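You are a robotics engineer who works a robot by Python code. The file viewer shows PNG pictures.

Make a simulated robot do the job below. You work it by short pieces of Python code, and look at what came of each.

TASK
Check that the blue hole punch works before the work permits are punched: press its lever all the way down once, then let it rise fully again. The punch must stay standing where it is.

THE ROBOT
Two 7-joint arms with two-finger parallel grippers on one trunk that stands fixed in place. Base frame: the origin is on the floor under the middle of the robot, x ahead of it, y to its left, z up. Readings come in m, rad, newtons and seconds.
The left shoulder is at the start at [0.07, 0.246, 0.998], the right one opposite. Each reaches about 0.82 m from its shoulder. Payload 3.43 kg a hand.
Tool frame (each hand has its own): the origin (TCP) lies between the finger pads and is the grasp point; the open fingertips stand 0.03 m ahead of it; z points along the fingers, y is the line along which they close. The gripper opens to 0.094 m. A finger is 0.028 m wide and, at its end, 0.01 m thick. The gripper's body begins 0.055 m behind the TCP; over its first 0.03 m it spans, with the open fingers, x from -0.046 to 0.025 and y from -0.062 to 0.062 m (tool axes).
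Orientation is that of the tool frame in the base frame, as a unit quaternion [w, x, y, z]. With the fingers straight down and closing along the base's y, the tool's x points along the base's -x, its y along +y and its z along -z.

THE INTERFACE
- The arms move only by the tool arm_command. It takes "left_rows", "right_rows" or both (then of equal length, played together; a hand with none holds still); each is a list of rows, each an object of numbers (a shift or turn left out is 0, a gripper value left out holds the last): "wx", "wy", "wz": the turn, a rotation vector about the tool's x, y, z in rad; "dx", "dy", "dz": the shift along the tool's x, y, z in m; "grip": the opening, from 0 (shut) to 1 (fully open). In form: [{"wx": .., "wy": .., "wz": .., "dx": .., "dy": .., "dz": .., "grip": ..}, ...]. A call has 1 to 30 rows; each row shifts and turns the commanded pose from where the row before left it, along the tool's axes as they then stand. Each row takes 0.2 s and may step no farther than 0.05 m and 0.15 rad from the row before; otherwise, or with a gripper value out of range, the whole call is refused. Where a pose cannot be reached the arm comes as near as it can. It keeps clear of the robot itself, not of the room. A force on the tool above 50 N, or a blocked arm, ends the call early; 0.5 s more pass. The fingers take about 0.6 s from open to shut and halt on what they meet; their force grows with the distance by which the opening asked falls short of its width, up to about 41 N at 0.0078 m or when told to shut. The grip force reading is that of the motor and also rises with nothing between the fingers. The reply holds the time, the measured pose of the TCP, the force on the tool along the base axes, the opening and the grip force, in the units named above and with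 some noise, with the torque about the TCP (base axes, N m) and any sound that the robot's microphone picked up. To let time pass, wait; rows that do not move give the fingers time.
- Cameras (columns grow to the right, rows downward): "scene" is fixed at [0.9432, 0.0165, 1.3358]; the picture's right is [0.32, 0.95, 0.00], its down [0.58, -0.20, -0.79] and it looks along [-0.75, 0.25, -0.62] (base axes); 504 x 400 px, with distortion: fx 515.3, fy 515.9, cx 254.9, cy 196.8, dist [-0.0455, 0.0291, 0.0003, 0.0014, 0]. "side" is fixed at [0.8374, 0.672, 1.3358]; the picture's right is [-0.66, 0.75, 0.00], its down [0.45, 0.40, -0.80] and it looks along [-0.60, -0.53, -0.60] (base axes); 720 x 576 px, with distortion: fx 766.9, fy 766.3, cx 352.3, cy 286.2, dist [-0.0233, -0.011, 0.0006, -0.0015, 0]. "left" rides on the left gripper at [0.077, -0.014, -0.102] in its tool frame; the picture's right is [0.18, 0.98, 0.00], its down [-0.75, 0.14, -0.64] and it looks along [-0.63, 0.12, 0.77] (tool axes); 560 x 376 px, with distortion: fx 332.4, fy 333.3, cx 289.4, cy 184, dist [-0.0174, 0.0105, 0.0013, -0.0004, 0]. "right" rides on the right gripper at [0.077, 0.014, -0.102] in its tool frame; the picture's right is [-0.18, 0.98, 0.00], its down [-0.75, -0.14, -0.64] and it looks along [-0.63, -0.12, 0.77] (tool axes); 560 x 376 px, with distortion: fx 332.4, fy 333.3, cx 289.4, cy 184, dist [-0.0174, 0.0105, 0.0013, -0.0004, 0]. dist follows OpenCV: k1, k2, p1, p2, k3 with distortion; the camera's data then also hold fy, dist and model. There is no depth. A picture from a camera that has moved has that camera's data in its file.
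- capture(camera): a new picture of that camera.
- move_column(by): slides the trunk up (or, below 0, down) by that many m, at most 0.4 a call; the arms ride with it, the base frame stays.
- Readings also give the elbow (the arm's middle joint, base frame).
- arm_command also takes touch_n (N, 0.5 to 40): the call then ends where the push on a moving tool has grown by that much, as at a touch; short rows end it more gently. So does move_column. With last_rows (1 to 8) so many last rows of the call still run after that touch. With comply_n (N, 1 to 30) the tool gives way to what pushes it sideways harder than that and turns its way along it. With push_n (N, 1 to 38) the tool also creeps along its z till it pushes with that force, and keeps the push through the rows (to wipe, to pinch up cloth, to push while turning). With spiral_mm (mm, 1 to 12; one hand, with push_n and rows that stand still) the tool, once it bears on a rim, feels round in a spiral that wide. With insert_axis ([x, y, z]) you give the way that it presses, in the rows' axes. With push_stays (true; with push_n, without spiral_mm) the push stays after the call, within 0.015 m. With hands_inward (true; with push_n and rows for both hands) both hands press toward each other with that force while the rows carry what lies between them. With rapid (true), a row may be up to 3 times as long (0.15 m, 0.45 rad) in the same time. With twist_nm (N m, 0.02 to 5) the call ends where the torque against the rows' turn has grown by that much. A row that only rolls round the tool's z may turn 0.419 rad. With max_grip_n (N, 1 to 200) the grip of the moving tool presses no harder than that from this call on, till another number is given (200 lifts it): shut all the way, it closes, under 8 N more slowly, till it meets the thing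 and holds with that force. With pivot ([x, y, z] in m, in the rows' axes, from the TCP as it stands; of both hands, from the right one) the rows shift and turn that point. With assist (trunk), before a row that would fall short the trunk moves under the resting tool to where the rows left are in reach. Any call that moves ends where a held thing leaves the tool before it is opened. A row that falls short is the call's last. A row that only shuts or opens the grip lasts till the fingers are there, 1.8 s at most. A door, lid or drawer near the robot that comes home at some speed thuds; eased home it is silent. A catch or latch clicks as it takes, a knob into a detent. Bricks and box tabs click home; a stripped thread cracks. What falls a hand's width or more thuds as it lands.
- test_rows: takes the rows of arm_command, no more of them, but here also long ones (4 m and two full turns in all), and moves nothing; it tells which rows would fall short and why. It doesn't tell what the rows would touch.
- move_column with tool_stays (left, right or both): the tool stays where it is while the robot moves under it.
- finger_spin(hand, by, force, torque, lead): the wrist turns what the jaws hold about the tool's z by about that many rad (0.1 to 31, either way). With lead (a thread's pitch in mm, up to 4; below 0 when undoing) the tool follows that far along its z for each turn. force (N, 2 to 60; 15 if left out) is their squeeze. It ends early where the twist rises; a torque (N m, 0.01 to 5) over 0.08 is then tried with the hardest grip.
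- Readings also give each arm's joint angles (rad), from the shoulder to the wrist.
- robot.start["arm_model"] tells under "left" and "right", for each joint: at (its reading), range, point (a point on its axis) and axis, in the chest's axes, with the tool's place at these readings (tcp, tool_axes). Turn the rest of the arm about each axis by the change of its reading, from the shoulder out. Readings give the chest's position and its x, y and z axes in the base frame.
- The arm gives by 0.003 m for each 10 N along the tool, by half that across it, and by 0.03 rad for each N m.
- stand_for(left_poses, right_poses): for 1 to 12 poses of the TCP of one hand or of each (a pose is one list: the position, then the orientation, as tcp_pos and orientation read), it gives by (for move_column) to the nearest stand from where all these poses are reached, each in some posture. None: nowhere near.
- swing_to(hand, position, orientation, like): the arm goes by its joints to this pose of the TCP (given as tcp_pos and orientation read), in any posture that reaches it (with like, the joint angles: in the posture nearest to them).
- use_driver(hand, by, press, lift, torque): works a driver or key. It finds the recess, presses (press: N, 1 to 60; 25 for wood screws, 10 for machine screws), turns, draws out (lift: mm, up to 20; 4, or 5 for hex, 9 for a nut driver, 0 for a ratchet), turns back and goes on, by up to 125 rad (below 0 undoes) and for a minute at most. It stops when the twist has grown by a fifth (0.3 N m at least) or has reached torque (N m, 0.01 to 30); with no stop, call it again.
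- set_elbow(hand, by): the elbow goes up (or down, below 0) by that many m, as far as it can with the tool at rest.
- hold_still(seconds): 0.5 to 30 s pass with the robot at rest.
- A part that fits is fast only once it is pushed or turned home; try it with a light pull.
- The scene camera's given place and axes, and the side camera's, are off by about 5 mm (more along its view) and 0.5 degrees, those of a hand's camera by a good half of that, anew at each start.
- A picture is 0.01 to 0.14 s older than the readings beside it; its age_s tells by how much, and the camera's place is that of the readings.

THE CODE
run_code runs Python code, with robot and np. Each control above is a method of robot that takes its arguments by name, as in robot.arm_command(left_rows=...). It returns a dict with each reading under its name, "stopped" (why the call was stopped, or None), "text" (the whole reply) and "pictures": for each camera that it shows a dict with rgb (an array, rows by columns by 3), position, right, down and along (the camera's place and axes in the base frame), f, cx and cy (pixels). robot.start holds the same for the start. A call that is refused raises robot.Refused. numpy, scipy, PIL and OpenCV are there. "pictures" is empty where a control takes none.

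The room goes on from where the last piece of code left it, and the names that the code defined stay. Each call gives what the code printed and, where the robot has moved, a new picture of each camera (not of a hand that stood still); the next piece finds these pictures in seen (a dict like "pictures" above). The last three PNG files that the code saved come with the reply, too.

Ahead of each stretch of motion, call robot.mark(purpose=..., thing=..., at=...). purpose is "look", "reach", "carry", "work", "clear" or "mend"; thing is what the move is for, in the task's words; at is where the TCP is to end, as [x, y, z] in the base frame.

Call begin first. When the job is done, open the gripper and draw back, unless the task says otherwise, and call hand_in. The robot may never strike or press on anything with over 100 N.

Request:
begin()

```text
The code runs in /workdir/runs/start0.
t: 0.0
left_tcp_pos: [0.335, 0.4718, 0.9458]
left_orientation: [0.0, 0.0, 1.0, 0.0]
left_force: [-0.1, -0.6, -0.2]
left_torque: [0.01, -0.03, 0.04]
left_finger_gap: 0.0941
left_finger_force: 0.0
left_joint angles: [2.946, -0.122, -0.813, 2.061, 0.6, -1.232, -0.588]
left_elbow: [0.1441, 0.2323, 1.2774]
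right_tcp_pos: [0.4241, 0.0162, 1.0527]
right_orientation: [0.001, 0.0, 1.0, 0.0]
right_force: [-0.2, -0.4, -0.3]
right_torque: [0.0, -0.02, -0.01]
right_finger_gap: 0.094
right_finger_force: 0.1
right_joint angles: [2.496, 0.183, 1.187, 1.468, 1.873, 1.899, -2.658]
right_elbow: [0.2521, -0.2726, 1.2232]
trunk travel left (down, up): [-0.578, 0.262]
chest position: [-0.0003, 0.0001, 0.9986]
chest axes: [[1.0, 0.0004, -0.0001], [-0.0004, 1.0, -0.0001], [0.0001, 0.0001, 1.0]]
at 0 s; pictures: scene, right, left, side
```

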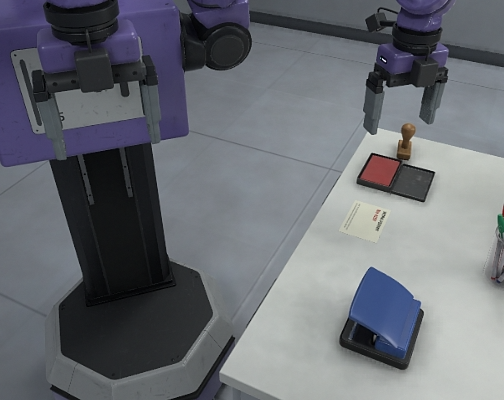

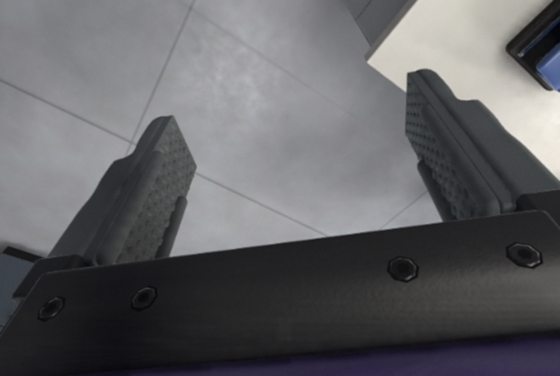

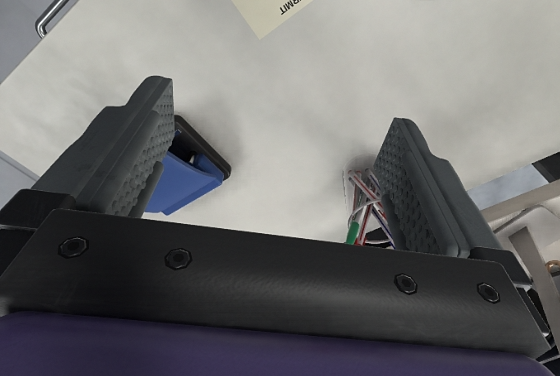

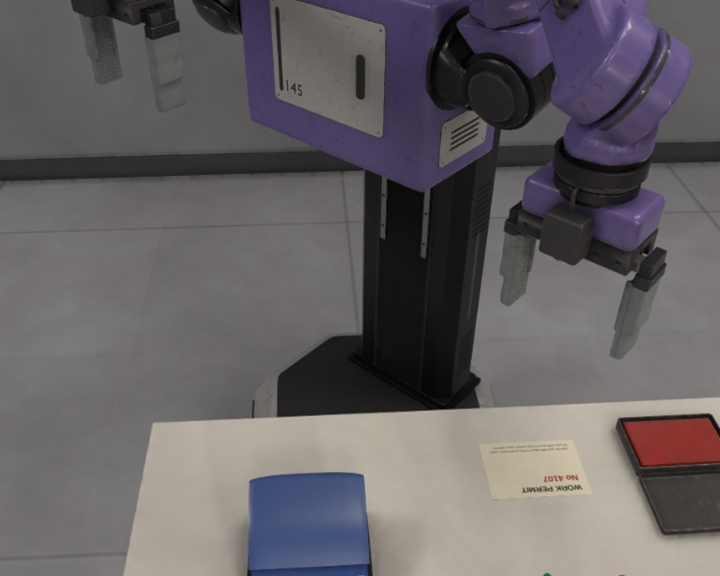

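```python
from PIL import Image
import cv2
P=robot.start['pictures']
for k,v in P.items():
    print(k,{a:(b if a!='rgb' else b.shape) for a,b in v.items()})
print(robot.start.keys())
def crop(p,box,s,name):
    im=Image.fromarray(p['rgb']).crop(box); im=im.resize((im.width*s,im.height*s),Image.BICUBIC); im.save(name)
crop(P['scene'],(320,250,440,380),8,'a.png')
crop(P['side'],(220,450,400,576),6,'b.png')
crop(P['left'],(120,90,260,230),7,'c.png')
```

```text
scene {'position': array([0.9432, 0.0165, 1.3358]), 'right': array([0.3181, 0.9481, 0.    ]), 'down': array([ 0.5843, -0.196 , -0.7875]), 'along': array([-0.7466,  0.2505, -0.6163]), 'f': 515.3, 'cx': 254.9, 'cy': 196.8, 'fy': 515.9, 'dist': array([-0.0455,  0.0291,  0.0003,  0.0014,  0.    ]), 'model': 'radial', 'age_s': 0.101, 'rgb': (400, 504, 3)}
right {'position': array([0.3447, 0.0311, 1.1542]), 'right': array([ 0.1825,  0.9832, -0.0012]), 'down': array([ 0.7537, -0.1391,  0.6423]), 'along': array([ 0.6314, -0.1181, -0.7664]), 'f': 332.4, 'cx': 289.4, 'cy': 184.0, 'fy': 333.3, 'dist': array([-0.0174,  0.0105,  0.0013, -0.0004,  0.    ]), 'model': 'radial', 'age_s': 0.113, 'rgb': (376, 560, 3)}
left {'position': array([0.2578, 0.4555, 1.0467]), 'right': array([-1.843e-01,  9.829e-01, -3.000e-04]), 'down': array([0.7531, 0.1414, 0.6425]), 'along': array([ 0.6315,  0.1182, -0.7663]), 'f': 332.4, 'cx': 289.4, 'cy': 184.0, 'fy': 333.3, 'dist': array([-0.0174,  0.0105,  0.0013, -0.0004,  0.    ]), 'model': 'radial', 'age_s': 0.109, 'rgb': (376, 560, 3)}
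side {'position': array([0.8374, 0.672 , 1.3358]), 'right': array([-0.6618,  0.7497,  0.    ]), 'down': array([ 0.4524,  0.3994, -0.7974]), 'along': array([-0.5978, -0.5277, -0.6035]), 'f': 766.9, 'cx': 352.3, 'cy': 286.2, 'fy': 766.3, 'dist': array([-0.0233, -0.011 ,  0.0006, -0.0015,  0.    ]), 'model': 'radial', 'age_s': 0.12, 'rgb': (576, 720, 3)}
dict_keys(['stopped', 'text', 't', 'left_tcp_pos', 'left_orientation', 'left_force', 'left_torque', 'left_finger_gap', 'left_finger_force', 'left_joint angles', 'left_elbow', 'right_tcp_pos', 'right_orientation', 'right_force', 'right_torque', 'right_finger_gap', 'right_finger_force', 'right_joint angles', 'right_elbow', 'trunk travel left (down, up)', 'chest position', 'chest axes', 'pictures', 'arm_model'])
at 0 s; pictures: a.png, b.png, c.png
```

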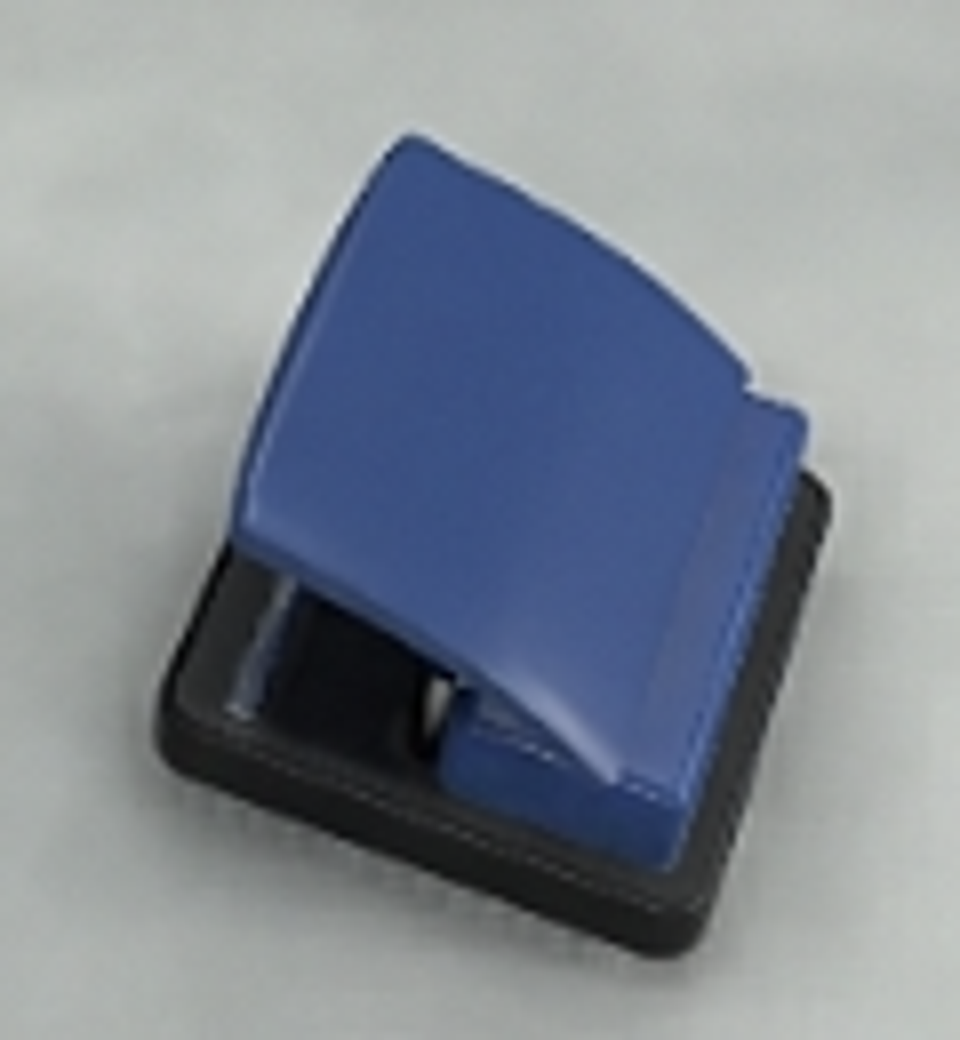

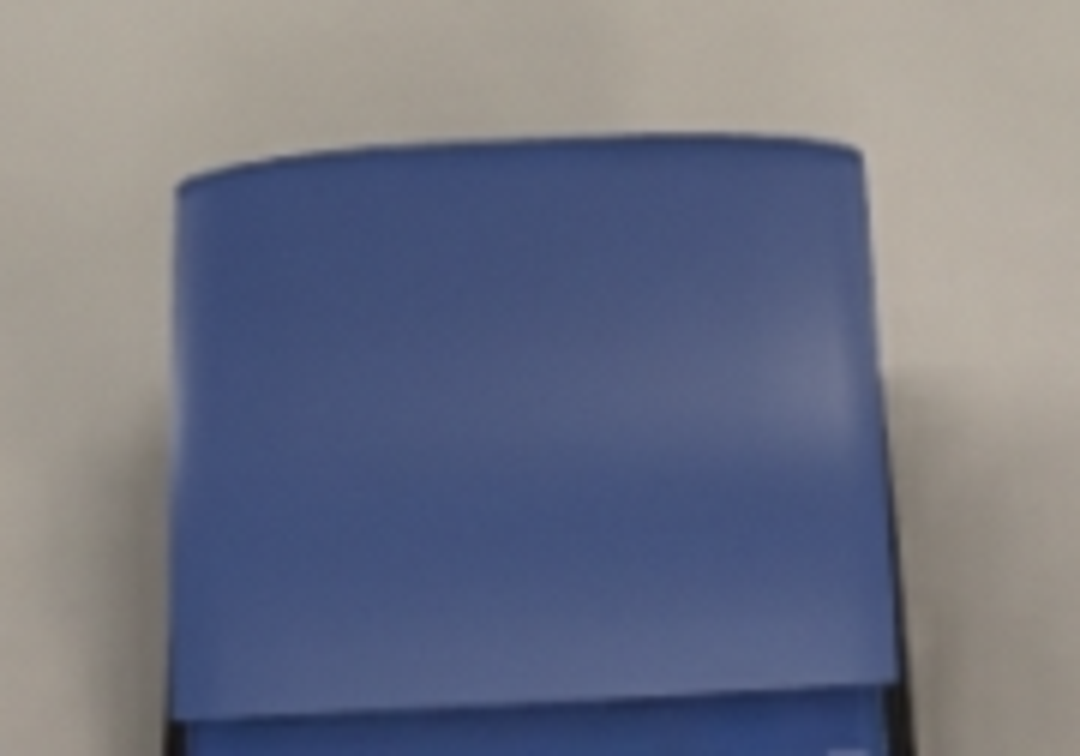

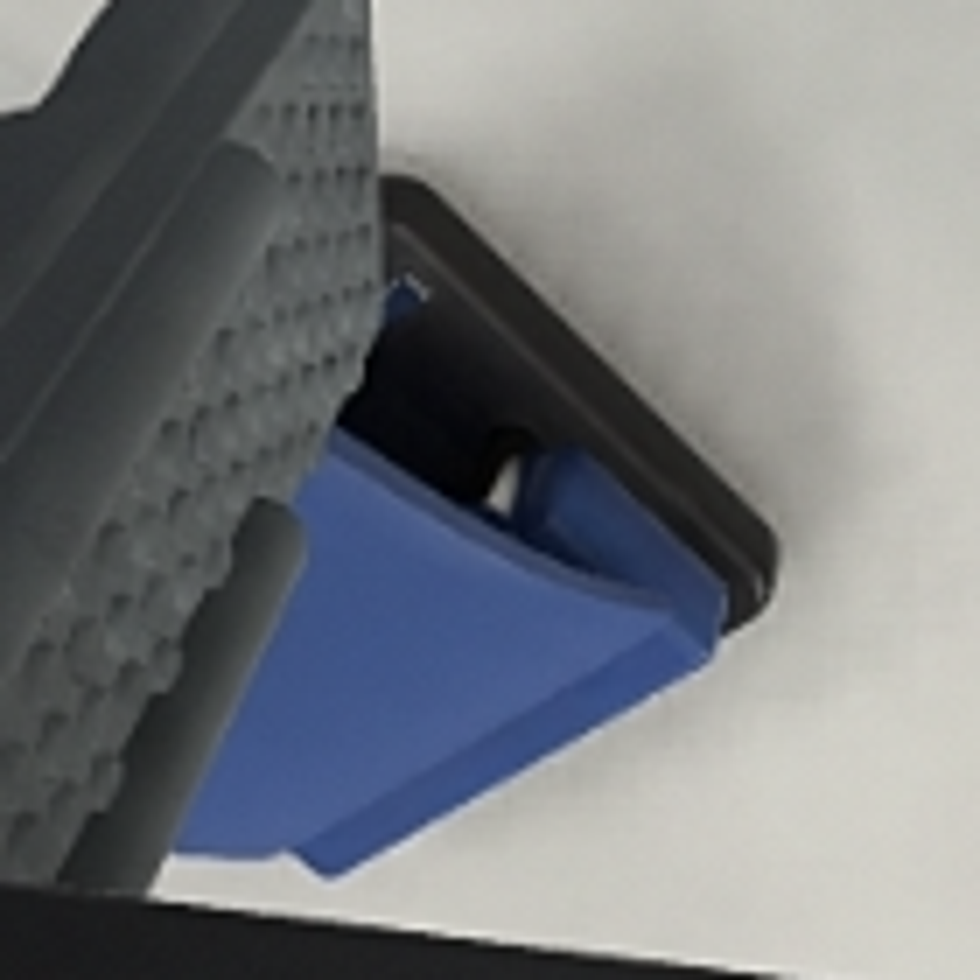

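```python
def ray(p,u,v):
    K=np.array([[p['f'],0,p['cx']],[0,p['fy'],p['cy']],[0,0,1]])
    x,y=cv2.undistortPoints(np.array([[[u,v]]],float),K,np.array(p['dist'])).ravel()
    d=x*p['right']+y*p['down']+p['along']
    return np.array(p['position']),d/np.linalg.norm(d)
def proj(p,X):
    d=np.array(X)-p['position']; c=np.array([d@p['right'],d@p['down'],d@p['along']])
    K=np.array([[p['f'],0,p['cx']],[0,p['fy'],p['cy']],[0,0,1]])
    return cv2.projectPoints(c[None],np.zeros(3),np.zeros(3),K,np.array(p['dist']))[0].ravel()
def tri(*obs):
    A=np.zeros((3,3));b=np.zeros(3);R=[ray(*o) for o in obs]
    for o,d in R:
        M=np.eye(3)-np.outer(d,d);A+=M;b+=M@o
    X=np.linalg.solve(A,b)
    return X.round(4),[round(float(np.linalg.norm(np.cross(X-o,d))),4) for o,d in R]
def onz(p,u,v,z):
    o,d=ray(p,u,v);return (o+d*(z-o[2])/d[2]).round(4)
S,D,L,Rr=P['scene'],P['side'],P['left'],P['right']
s=lambda x,y:(S,320+(x+.5)/8-.5,250+(y+.5)/8-.5)
d=lambda x,y:(D,220+(x+.5)/6-.5,450+(y+.5)/6-.5)
l=lambda x,y:(L,120+(x+.5)/7-.5,90+(y+.5)/7-.5)
print('tipA',tri(s(242,530),d(178,188)))
print('tipB',tri(s(410,135),d(862,152)))
print('hA',tri(s(618,780),d(172,720)),tri(s(618,780),d(172,720),l(285,852)))
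print('hB',tri(s(750,380),d(897,682)),tri(s(750,380),d(897,682),l(675,607)))
print('blockA',tri(s(688,805),l(330,880)))
print('blockB',tri(s(806,413),l(716,655)))
print('table corner',tri((S,219,375),(D,153,423)),tri((S,219,375),(D,153,423),(Rr,366,61)))
print('card',tri((S,339,231),(D,479,443)),tri((S,356,201),(D,573,439)),tri((S,376,242),(D,492,499),(L,260,39)),tri((S,389,210),(D,593,494)))
crop(S,(0,0,504,400),2,'a.png');crop(Rr,(460,0,560,120),8,'b.png')
```

```text
tipA (array([0.5491, 0.2915, 0.7573]), [0.0053, 0.0053])
tipB (array([0.472 , 0.3664, 0.7561]), [0.0053, 0.0053])
hA (array([0.6002, 0.3435, 0.727 ]), [0.0065, 0.0065]) (array([0.6003, 0.3431, 0.7272]), [0.0064, 0.0067, 0.0007])
hB (array([0.5233, 0.4182, 0.7218]), [0.0051, 0.0051]) (array([0.5255, 0.4163, 0.7253]), [0.005, 0.0062, 0.003])
blockA (array([0.6031, 0.3513, 0.7301]), [0.0002, 0.0002])
blockB (array([0.533 , 0.4209, 0.7292]), [0.0009, 0.0009])
table corner (array([0.5329, 0.1016, 0.6847]), [0.0033, 0.0033]) (array([0.5314, 0.1033, 0.6838]), [0.0032, 0.0045, 0.0039])
card (array([0.3105, 0.3974, 0.685 ]), [0.0042, 0.0042]) (array([0.2338, 0.4727, 0.6813]), [0.0032, 0.0032]) (array([0.3654, 0.4473, 0.688 ]), [0.0066, 0.007, 0.0028]) (array([0.2808, 0.524 , 0.6772]), [0.0063, 0.0063])
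at 0 s; pictures: a.png, b.png
```

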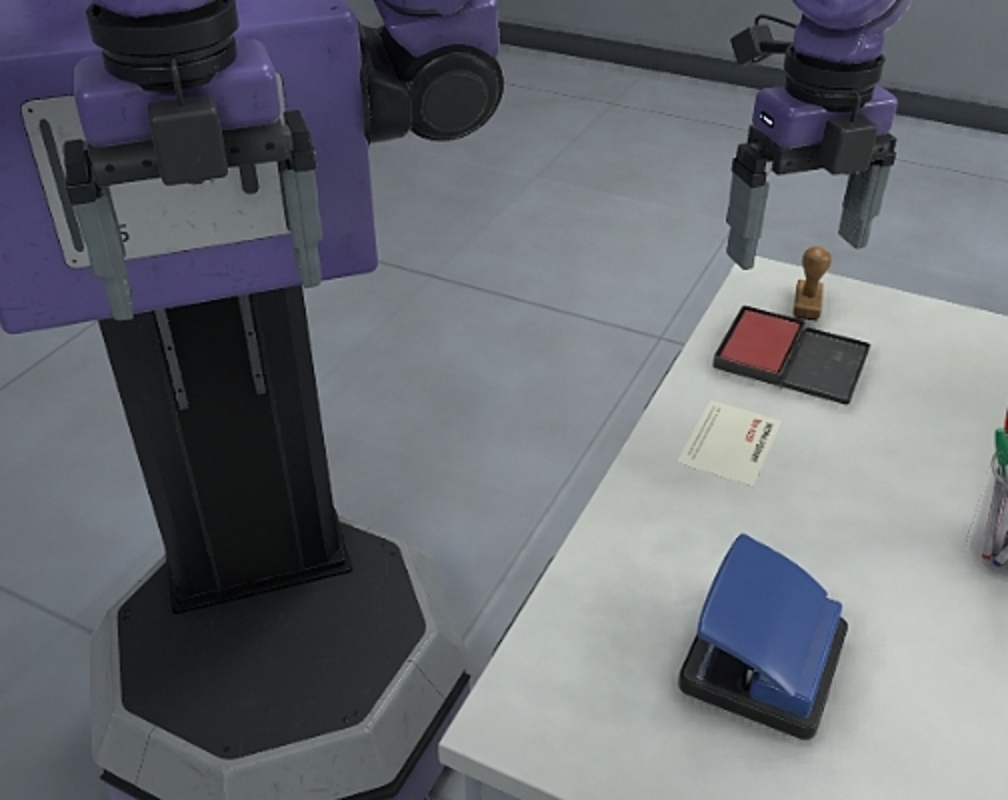

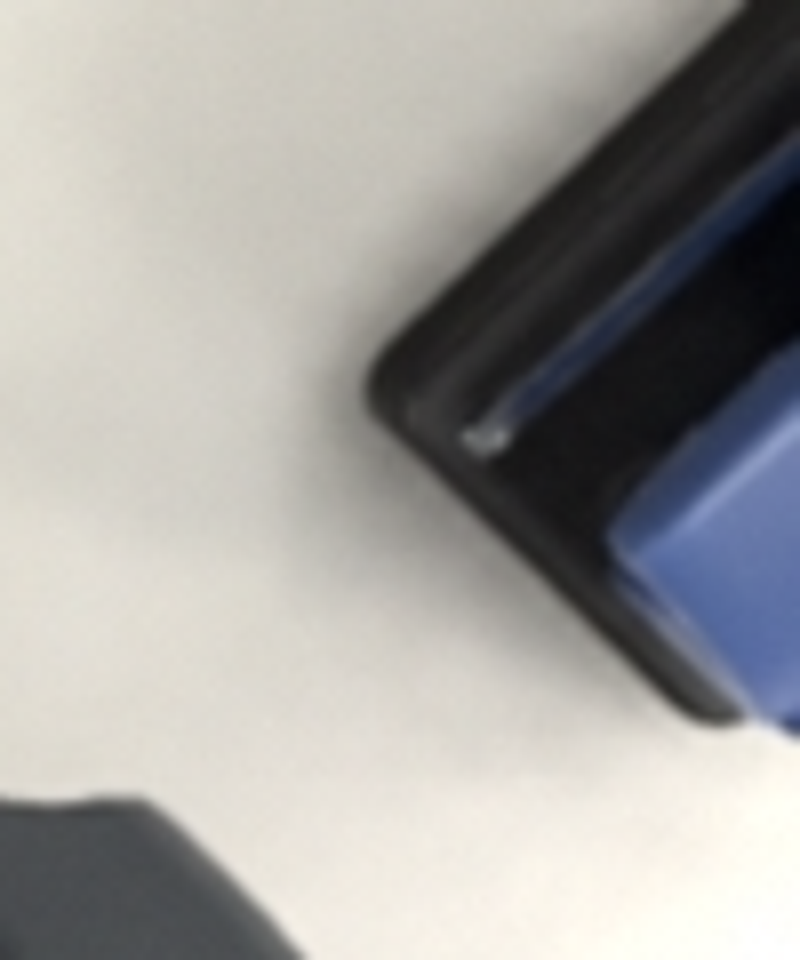

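```python
from scipy.optimize import least_squares
from scipy.spatial.transform import Rotation as Ro
r=lambda x,y:(Rr,460+(x+.5)/8-.5,(y+.5)/8-.5)
obs={'tipA':[s(242,530),d(178,188),r(622,550)],
'tipB':[s(410,135),d(862,152)],
'hA':[s(618,780),d(172,720),l(285,852)],
'hB':[s(750,380),d(897,682),l(675,607)],
'blockA':[s(688,805),l(330,880)],'blockB':[s(806,413),l(716,655)],
'stripA':[s(238,712),r(485,438)],
'tc':[(S,219,375),(D,153,423),(Rr,366,61)],
'c1':[(S,339,230.5),(D,479,443)],'c2':[(S,356,200.5),(D,573,439)],'c3':[(S,376,242),(D,492,499),(L,260,39)],'c4':[(S,390,210),(D,593,494)]}
cams=[S,D,L,Rr];sig=[1,1,.55,.55]
def adj(p,x):
    q=dict(p);R=Ro.from_rotvec(x[3:]);q['position']=p['position']+x[:3]
    for k in('right','down','along'):q[k]=R.apply(p[k])
    return q
def bundle(obs,cams,sig):
    names=list(obs);n=len(cams)
    x0=np.r_[np.zeros(6*n),np.concatenate([tri(*obs[k])[0] for k in names])]
    def f(x):
        C=[adj(c,x[6*i:6*i+6]) for i,c in enumerate(cams)];res=[]
        for i in range(n):res+=list(x[6*i:6*i+3]/(.004*sig[i]))+list(x[6*i+3:6*i+6]/(.006*sig[i]))
        for j,k in enumerate(names):
            X=x[6*n+3*j:6*n+3*j+3]
            for p,u,v in obs[k]:
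                i=[c is p for c in cams].index(True);res+=list((proj(C[i],X)-[u,v])/.8)
        return np.array(res)
    so=least_squares(f,x0,x_scale=.01);x=so.x
    return [adj(c,x[6*i:6*i+6]) for i,c in enumerate(cams)],{k:x[6*n+3*j:6*n+3*j+3] for j,k in enumerate(names)},so
C,X,so=bundle(obs,cams,sig);print(so.cost,so.x[:24].reshape(4,6).round(4))
for k in X:print(k,X[k].round(4))
zt=np.mean([X[k][2] for k in('tc','c1','c2','c3','c4')]);print(zt)
H=(X['hA']+X['hB'])/2
w=(X['hB']-X['hA']+X['tipB']-X['tipA']);w[2]=0;w/=np.linalg.norm(w);u=np.array([-w[1],w[0],0]);print(H,u,w)
loc=lambda p:np.array([(p-H)@u,(p-H)@w,p[2]-zt]).round(4)
for k in X:print(k,loc(X[k]))
for nm,o,i in[('front near',s(165,765),0),('back near',s(680,958),0),('side',s(400,865),0),('r front',r(550,175),3),('r corner',r(368,385),3),('l front',l(410,175),2),('l side',l(600,345),2),('l back',l(780,545),2)]:
    print(nm,loc(onz(C[i],o[1],o[2],zt)))
print('front mid',loc(onz(C[1],*d(520,140)[1:],X['tipA'][2]+.002)))
# side profile of lever on plane w=-hw
hw=-loc(X['hA'])[1]
for pt in[(242,530),(330,572),(420,622),(500,675),(560,725),(618,780),(688,805),(675,870),(445,790),(445,715),(470,690),(440,690)]:
    o,dd=ray(C[0],*s(*pt)[1:]);t=(-hw-(o-H)@w)/(dd@w);print(pt,loc(o+t*dd))
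```

```text
14.933013599847575 [[ 0.0034  0.      0.0019 -0.0008  0.0022 -0.0059]
 [-0.008  -0.0031 -0.0026  0.0002  0.0052  0.0049]
 [-0.0008  0.0028  0.001   0.0016 -0.0006  0.0001]
 [ 0.0022 -0.0019 -0.0008 -0.0022 -0.0015 -0.0024]]
tipA [0.5478 0.2929 0.7609]
tipB [0.4729 0.3676 0.7623]
hA [0.5987 0.3449 0.73  ]
hB [0.5237 0.4183 0.7291]
blockA [0.6051 0.3543 0.729 ]
blockB [0.5348 0.4246 0.728 ]
stripA [0.5492 0.2989 0.7099]
tc [0.5304 0.1028 0.6875]
c1 [0.3144 0.398  0.6955]
c2 [0.2404 0.4719 0.6945]
c3 [0.3652 0.4488 0.6929]
c4 [0.2893 0.5231 0.6908]
0.692253878111156
[0.56119785 0.38159856 0.72954101] [-0.70288052 -0.71130793  0.        ] [-0.71130793  0.70288052  0.        ]
tipA [ 0.0725 -0.0528  0.0686]
tipB [0.072 0.053 0.07 ]
hA [-0.0003 -0.0525  0.0377]
hB [0.0003 0.0525 0.0368]
blockA [-0.0115 -0.0504  0.0368]
blockB [-0.012   0.0489  0.0358]
stripA [ 0.0673 -0.0496  0.0176]
tc [ 0.2199 -0.1741 -0.0047]
c1 [0.1618 0.187  0.0033]
c2 [0.1612 0.2917 0.0023]
c3 [0.09   0.1867 0.0006]
c4 [ 0.0905  0.2928 -0.0015]
front near [ 0.0786 -0.0545  0.    ]
back near [-0.0179 -0.0542  0.    ]
side [ 0.0329 -0.0568  0.    ]
r front [ 0.0835 -0.0174  0.    ]
r corner [ 0.078  -0.0536  0.    ]
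l front [0.0777 0.0532 0.    ]
l side [0.0345 0.056  0.    ]
l back [-0.0179  0.0529  0.    ]
front mid [ 0.0769 -0.0001  0.0706]
(242, 530) [ 0.0724 -0.0525  0.0691]
(330, 572) [ 0.0561 -0.0525  0.0664]
(420, 622) [ 0.0393 -0.0525  0.0618]
(500, 675) [ 0.0241 -0.0525  0.0556]
(560, 725) [ 0.0123 -0.0525  0.0483]
(618, 780) [ 0.0006 -0.0525  0.0394]
(688, 805) [-0.0117 -0.0525  0.0396]
(675, 870) [-0.0127 -0.0525  0.0212]
(445, 790) [ 0.0286 -0.0525  0.0198]
(445, 715) [ 0.0316 -0.0525  0.04  ]
(470, 690) [ 0.0284 -0.0525  0.0489]
(440, 690) [ 0.0334 -0.0525  0.0461]
at 0 s; pictures: none, as the robot has not moved
```

```python
def Rq(q):return Ro.from_quat([q[1],q[2],q[3],q[0]])
Rt=Ro.from_matrix(np.c_[u,w,[0,0,-1]]);print(np.linalg.det(Rt.as_matrix()),Rt.as_matrix().round(3))
def rows_of(p0,R0,poses,grips=None):
    rows=[];p=np.array(p0);R=R0
    for i,(p1,R1) in enumerate(poses):
        dd=R.inv().apply(p1-p);ww=(R.inv()*R1).as_rotvec()
        row=dict(zip(('dx','dy','dz','wx','wy','wz'),map(float,np.r_[dd,ww])))
        if grips is not None:row['grip']=float(grips[i])
        rows.append(row);p,R=np.array(p1),R1
    return rows
st=robot.start;p0=np.array(st['left_tcp_pos']);R0=Rq(st['left_orientation'])
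# fingertip shape from the hand camera
for uv,y in[((171,79),-.047),((174,132),-.047),((394,118),.047),((375,167),.047)]:
    o,dd=ray(L,*uv);o=R0.inv().apply(o-p0);dd=R0.inv().apply(dd);print(uv,(o+dd*(y-o[1])/dd[1]).round(4))
pa=H+u*0.052;pa[2]=0.815
n=14;ts=np.arange(1,n+1)/n;ss=(1-np.cos(np.pi*ts))/2
pc=np.array([pa[0],pa[1],0.90])
rv=(R0.inv()*Rt).as_rotvec()
poses=[((1-a)**2*p0+2*a*(1-a)*pc+a*a*pa,R0*Ro.from_rotvec(rv*a)) for a in ss]
rows=rows_of(p0,R0,poses,np.clip(1-ts*1.5,0,1))
print(max(np.linalg.norm([r_['dx'],r_['dy'],r_['dz']]) for r_ in rows),pa)
print(robot.test_rows(left_rows=rows+[{'dz':0.08}])['text'])
print(tri((S,495,282),(L,352,172)))
```

```text
0.9999999999999994 [[-0.703 -0.711  0.   ]
 [-0.711  0.703  0.   ]
 [-0.     0.    -1.   ]]
(171, 79) [ 0.0265 -0.047   0.0062]
(174, 132) [ 0.0051 -0.047   0.0073]
(394, 118) [0.0102 0.047  0.0405]
(375, 167) [-0.0175  0.047   0.0379]
0.03469972054057549 [0.52464806 0.34461055 0.815     ]
every row is in reach
(array([0.5127, 0.5884, 0.6925]), [0.001, 0.001])
at 0 s; pictures: scene, side
```

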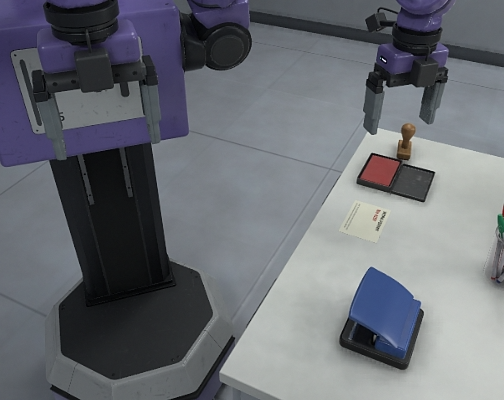

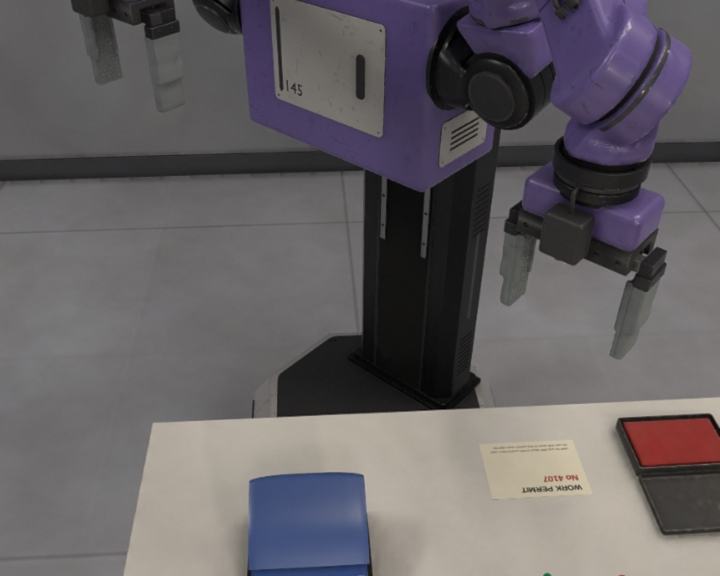

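```python
robot.mark(purpose='reach',thing='lever of the blue hole punch',at=pa.tolist())
r1=robot.arm_command(left_rows=rows);print(r1['text'])
```

```text
t: 3.2
left_tcp_pos: [0.5242, 0.3449, 0.8149]
left_orientation: [-0.002, -0.385, 0.923, -0.002]
left_force: [0.0, -0.4, -0.1]
left_torque: [-0.01, 0.0, 0.01]
left_finger_gap: 0.0
left_finger_force: 31.6
left_joint angles: [2.402, -0.192, -0.442, 1.665, 0.845, -1.065, 0.49]
left_elbow: [0.2807, 0.2047, 1.1914]
right_tcp_pos: [0.4242, 0.0162, 1.0526]
right_orientation: [0.001, 0.0, 1.0, 0.0]
right_force: [-0.5, 0.4, 0.4]
right_torque: [0.0, -0.01, -0.01]
right_finger_gap: 0.094
right_finger_force: 0.1
right_joint angles: [2.496, 0.182, 1.187, 1.466, 1.873, 1.899, -2.66]
right_elbow: [0.2535, -0.2709, 1.2231]
left joints allow a turn about the tool's z of: [4.712, -1.222]
trunk travel left (down, up): [-0.578, 0.262]
chest position: [-0.0002, 0.0, 0.9984]
chest axes: [[1.0, 0.0, -0.0002], [0.0, 1.0, 0.0], [0.0002, 0.0, 1.0]]
at 3 s; pictures: scene, left, side
```

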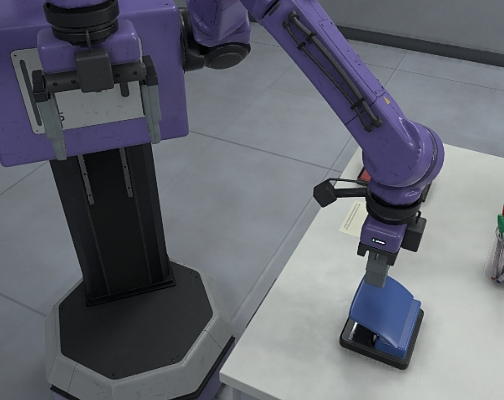

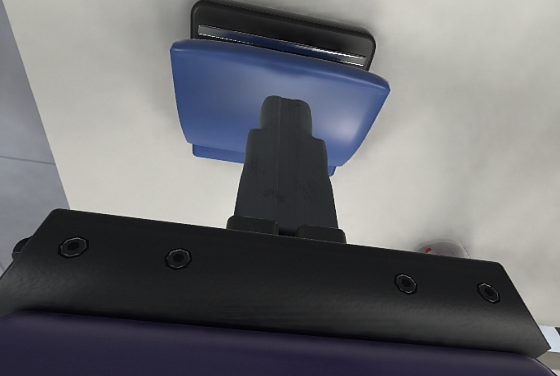

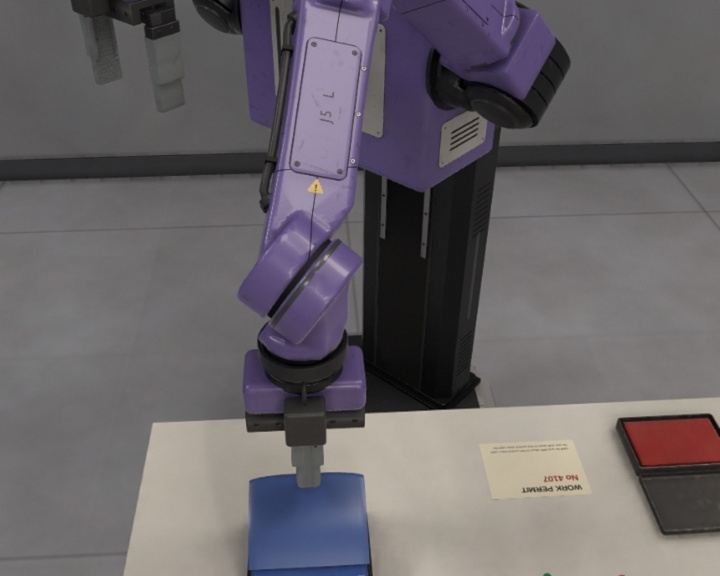

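```python
P1=dict(seen);L1=P1['left']
crop(P1['scene'],(320,250,440,380),8,'a.png');crop(L1,(150,0,410,200),4,'b.png')
for k in('tipA','tipB','hA','hB','stripA'):print(k,proj(L1,X[k]).round(1))
tip=np.array(r1['left_tcp_pos'])+[0,0,-.03]
for a in(-.014,0,.014):print(a,(proj(C[0],tip+u*a-w*.01)-[320,250])*8,proj(C[1],tip+u*a),proj(L1,tip+u*a))
```

```text
tipA [184.1  48.1]
tipB [401.9  90.7]
hA [197.5 143.2]
hB [348.9 165.2]
stripA [211.2  29.9]
-0.014 [514.40033238 332.51330399] [306.90171498 491.565762  ] [284.66978033 156.37441457]
0 [437.11897312 306.84962619] [306.65162467 478.85181946] [289.99166772 131.75684875]
0.014 [360.76877438 281.48431802] [306.40954059 466.53948332] [295.95710383 104.17062068]
at 3 s; pictures: a.png, b.png
```

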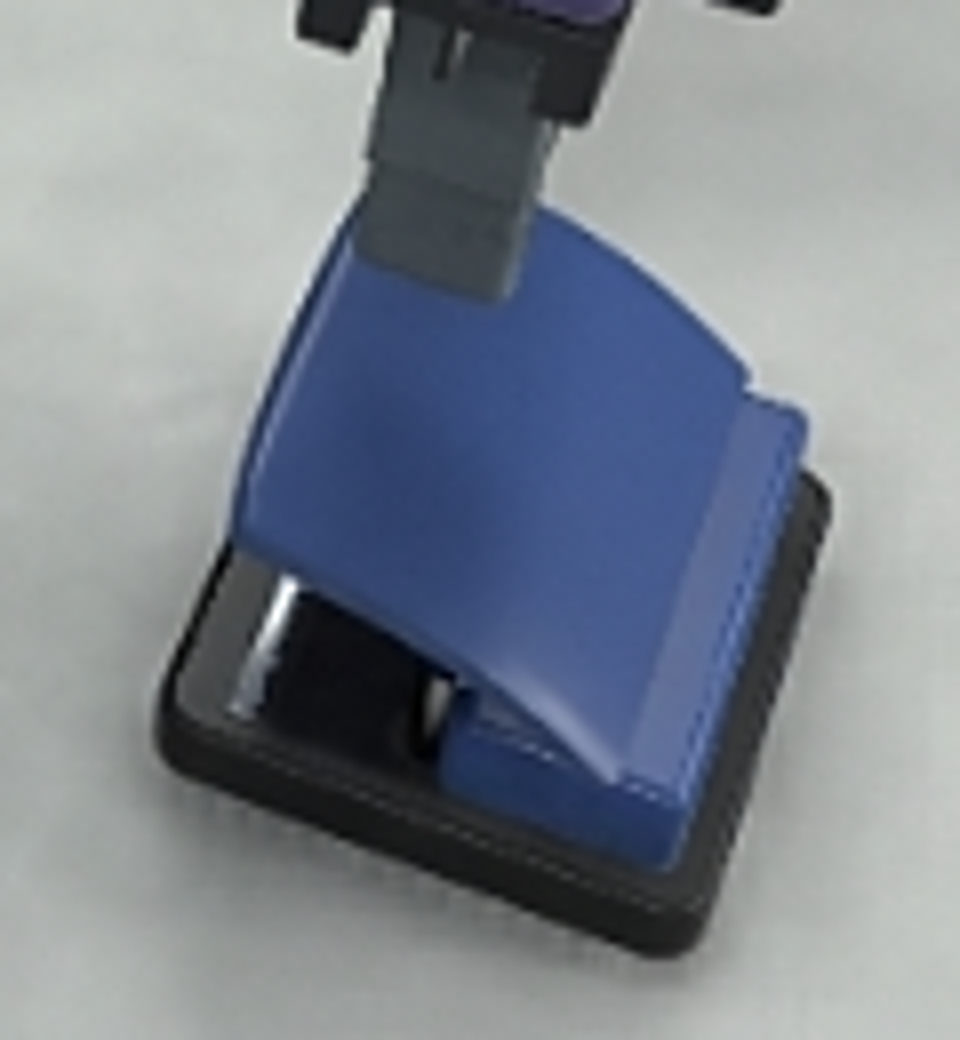

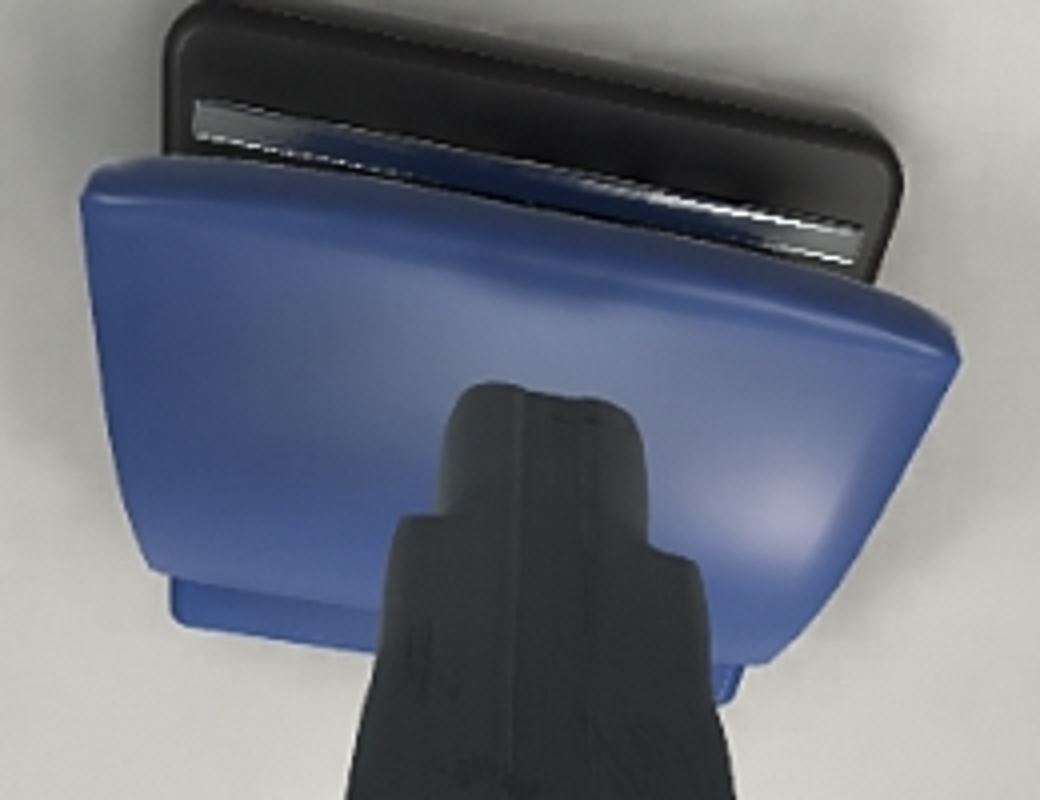

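```python
robot.mark(purpose='reach',thing='lever of the blue hole punch',at=[pa[0],pa[1],0.789])
r2=robot.arm_command(left_rows=[{'dz':.004}]*9,touch_n=2.0);print(r2['text'])
```

```text
t: 5.3
left_tcp_pos: [0.5259, 0.3445, 0.7916]
left_orientation: [-0.001, -0.387, 0.922, -0.002]
left_force: [1.3, 1.0, 0.3]
left_torque: [0.07, -0.09, -0.03]
left_finger_gap: 0.0
left_finger_force: 32.0
left_joint angles: [2.356, -0.176, -0.429, 1.662, 0.838, -1.009, 0.466]
left_elbow: [0.2942, 0.2087, 1.1837]
right_tcp_pos: [0.4243, 0.0163, 1.0524]
right_orientation: [0.001, 0.0, 1.0, 0.0]
right_force: [-1.0, -0.3, 0.3]
right_torque: [-0.02, 0.02, -0.01]
right_finger_gap: 0.094
right_finger_force: 0.0
right_joint angles: [2.496, 0.183, 1.187, 1.466, 1.873, 1.899, -2.66]
right_elbow: [0.2535, -0.2709, 1.2231]
left joints allow a turn about the tool's z of: [4.712, -1.571]
trunk travel left (down, up): [-0.578, 0.262]
chest position: [-0.0002, 0.0002, 0.9984]
chest axes: [[1.0, 0.0001, -0.0002], [-0.0001, 1.0, -0.0002], [0.0002, 0.0002, 1.0]]
stopped in row 8 (left hand): the force on the tool changed by as much as was asked; the commanded pose now lies on the row's line, as far along as the tool got
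at 5 s; pictures: scene, left, side
```

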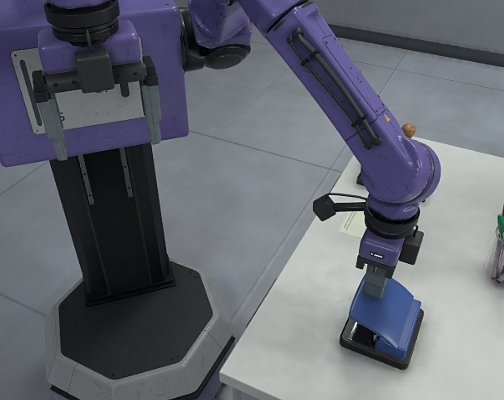

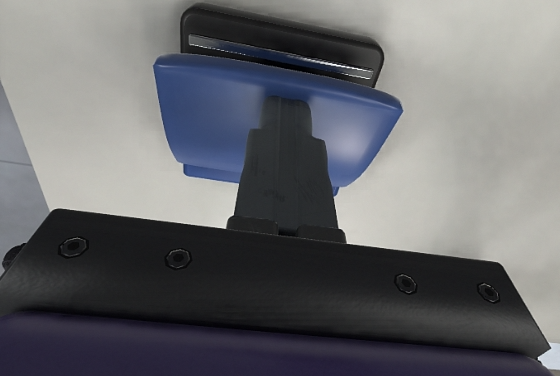

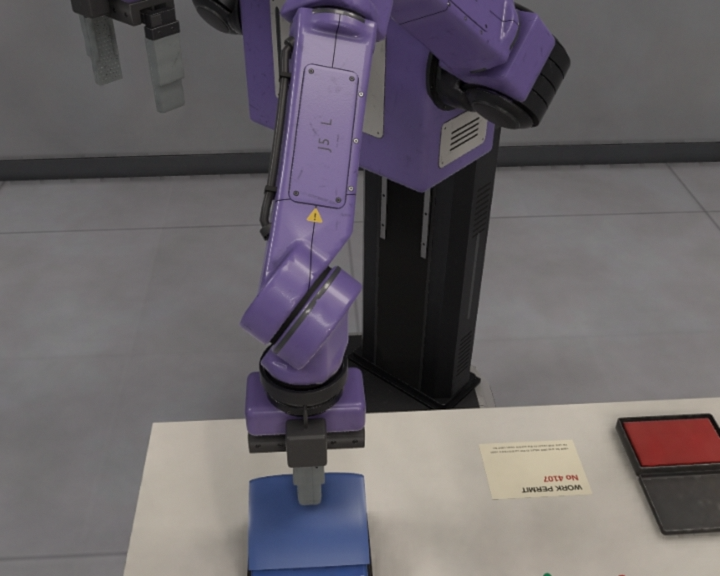

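```python
a0,h0=0.061,0.037;rad=np.hypot(a0,h0)
def arc(dz):return np.sqrt(rad**2-(h0-dz)**2)-a0
def arc_rows(d0,d1,n):
    ds=np.linspace(d0,d1,n+1)
    return [{'dx':float(arc(b)-arc(a)),'dz':float(b-a)} for a,b in zip(ds[:-1],ds[1:])]
pt=np.array(r2['left_tcp_pos'])
robot.mark(purpose='work',thing='lever of the blue hole punch',at=(pt+u*arc(.028)-[0,0,.028]).tolist())
r3=robot.arm_command(left_rows=arc_rows(0,.018,7),touch_n=32);print(r3['text'])
crop(r3['pictures']['scene'],(320,250,440,380),8,'a.png')
```

```text
t: 7.2
left_tcp_pos: [0.52, 0.3388, 0.7765]
left_orientation: [0.001, -0.387, 0.922, -0.001]
left_force: [2.9, 1.8, 8.1]
left_torque: [0.0, 0.02, 0.0]
left_finger_gap: 0.0
left_finger_force: 31.9
left_joint angles: [2.342, -0.18, -0.41, 1.689, 0.84, -0.953, 0.443]
left_elbow: [0.294, 0.2071, 1.1768]
right_tcp_pos: [0.4237, 0.0161, 1.0527]
right_orientation: [0.001, 0.0, 1.0, 0.0]
right_force: [-0.8, -0.2, -0.4]
right_torque: [0.01, 0.0, 0.01]
right_finger_gap: 0.094
right_finger_force: 0.0
right_joint angles: [2.496, 0.183, 1.187, 1.466, 1.873, 1.899, -2.66]
right_elbow: [0.2535, -0.2709, 1.2231]
left joints allow a turn about the tool's z of: [4.712, -1.571]
trunk travel left (down, up): [-0.578, 0.262]
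chest position: [-0.0008, -0.0001, 0.9985]
chest axes: [[1.0, 0.0001, 0.0004], [-0.0001, 1.0, 0.0001], [-0.0004, -0.0001, 1.0]]
Traceback (most recent call last):
  File "code8", line 10, in <module>
    crop(r3['pictures']['scene'],(320,250,440,380),8,'a.png')
         ~~~~~~~~~~~~~~^^^^^^^^^
KeyError: 'scene'
at 7 s; pictures: scene, left, side
```

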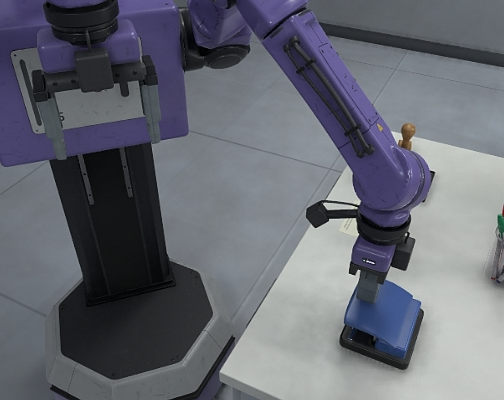

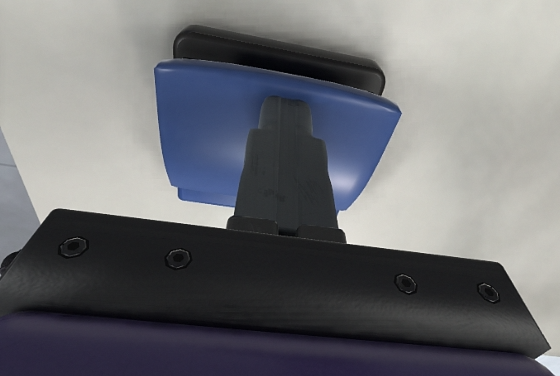

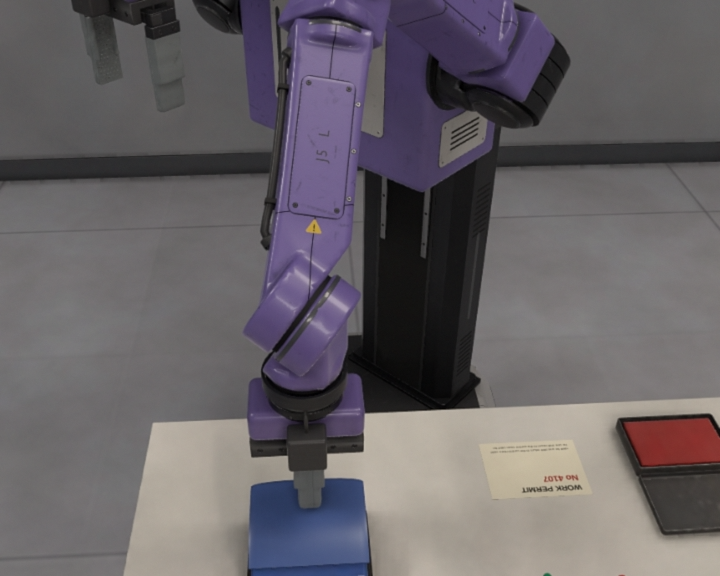

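```python
P3=dict(seen);crop(P3['scene'],(320,250,440,380),8,'a.png')
```

```text
at 7 s; pictures: a.png
```

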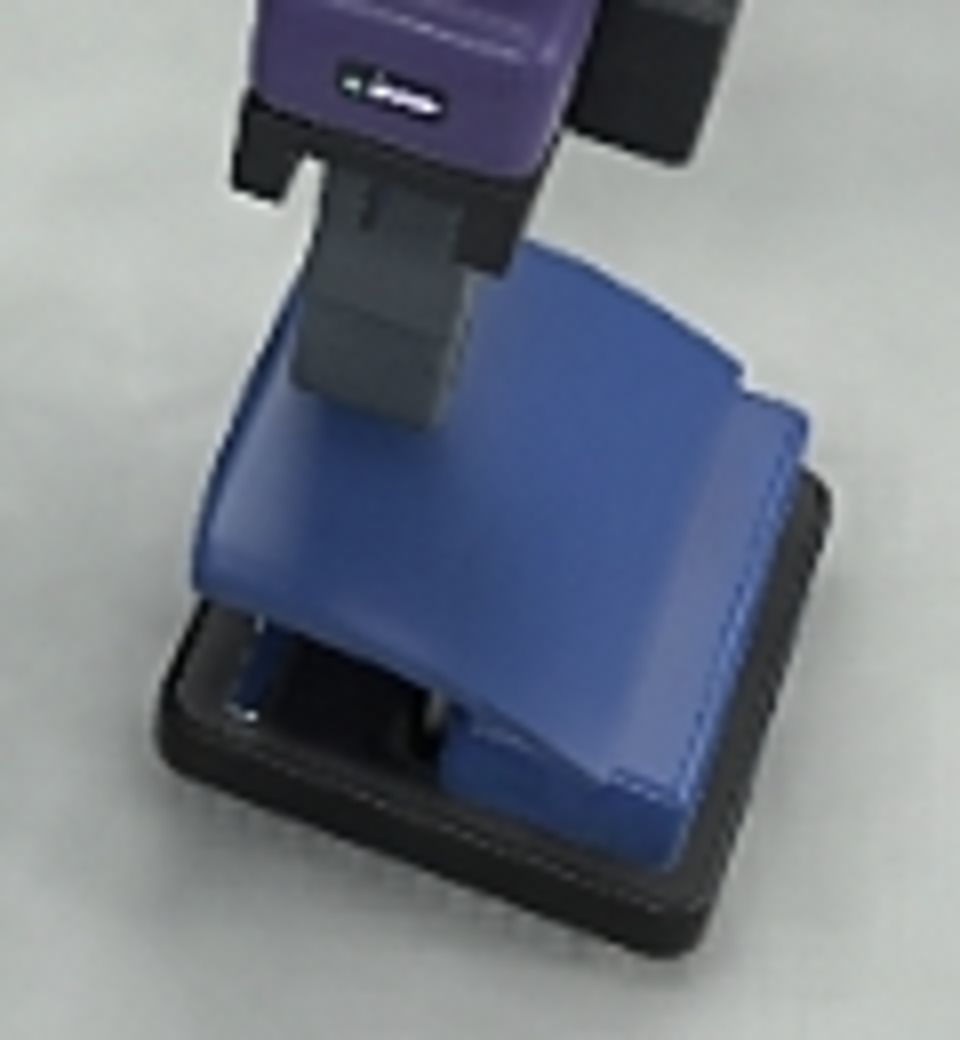

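```python
dep=.018;rr=r3;log=[(dep,rr['left_tcp_pos'][2],rr['left_force'])]
for i in range(3):
    F=rr['left_force'][2]
    if F>22:break
    stp=(38-F)*.0003
    rws=arc_rows(dep,dep+stp,3)
    for q in rws:q['dx']*=.5
    rr=robot.arm_command(left_rows=rws);dep+=stp
    log.append((round(dep,4),rr['left_tcp_pos'][2],rr['left_force'],rr['left_torque'],rr['stopped']))
    if rr['stopped'] or np.hypot(*rr['left_force'][:2])>8:break
for x in log:print(x)
print(rr['text'])
```

```text
(0.018, 0.7765, [2.9, 1.8, 8.1])
(0.027, 0.7725, [0.2, 2.4, 14.8], [0.14, -0.12, -0.01], None)
(0.0339, 0.7722, [1.3, 1.1, 27.2], [0.06, -0.08, 0.0], None)
t: 9.0
left_tcp_pos: [0.5186, 0.3388, 0.7722]
left_orientation: [0.005, -0.386, 0.922, 0.0]
left_force: [1.3, 1.1, 27.2]
left_torque: [0.06, -0.08, 0.0]
left_finger_gap: 0.0
left_finger_force: 32.0
left_joint angles: [2.328, -0.176, -0.407, 1.691, 0.838, -0.925, 0.429]
left_elbow: [0.2979, 0.2091, 1.1725]
right_tcp_pos: [0.4217, 0.0158, 1.0536]
right_orientation: [0.002, 0.0, 1.0, 0.0]
right_force: [0.5, 0.0, 0.5]
right_torque: [0.01, -0.03, 0.02]
right_finger_gap: 0.094
right_finger_force: 0.1
right_joint angles: [2.494, 0.183, 1.187, 1.466, 1.873, 1.897, -2.658]
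right_elbow: [0.2535, -0.2709, 1.2231]
left joints allow a turn about the tool's z of: [4.712, -1.745]
trunk travel left (down, up): [-0.578, 0.262]
chest position: [-0.0033, -0.0014, 0.9972]
chest axes: [[1.0, 0.0, 0.0029], [0.0, 1.0, 0.0019], [-0.0029, -0.0019, 1.0]]
at 9 s; pictures: scene, left, side
```

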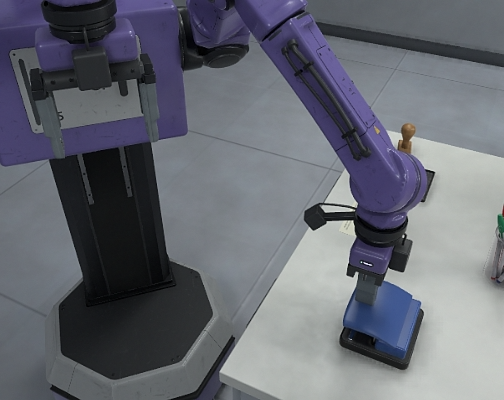

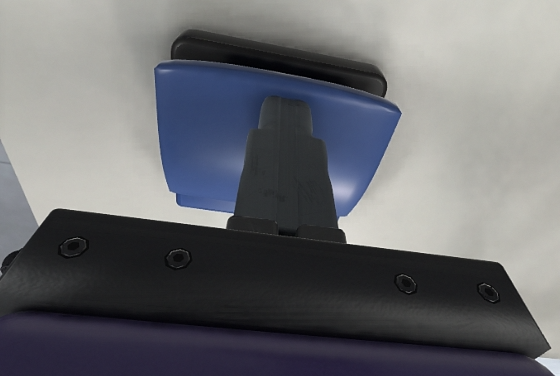

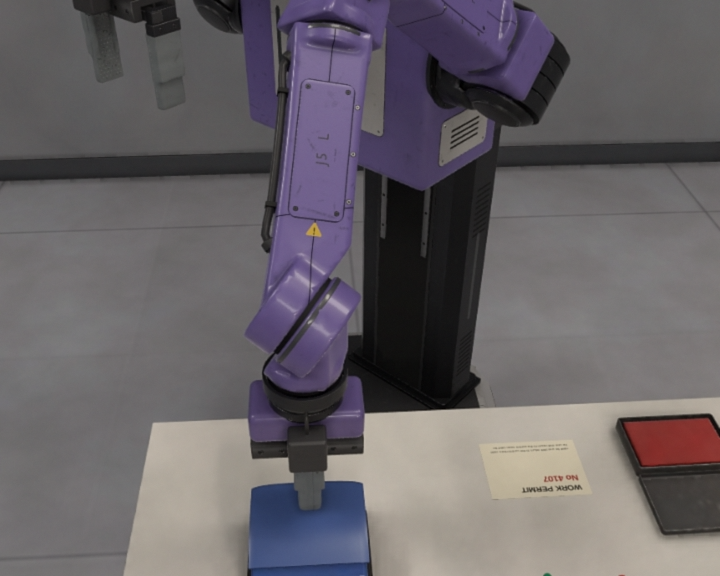

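```python
P4=dict(seen);crop(P4['scene'],(320,250,440,380),8,'a.png')
c=robot.capture(camera='right');crop(c['pictures']['right'],(460,0,560,120),8,'b.png')
```

```text
at 9 s; pictures: a.png, b.png
```

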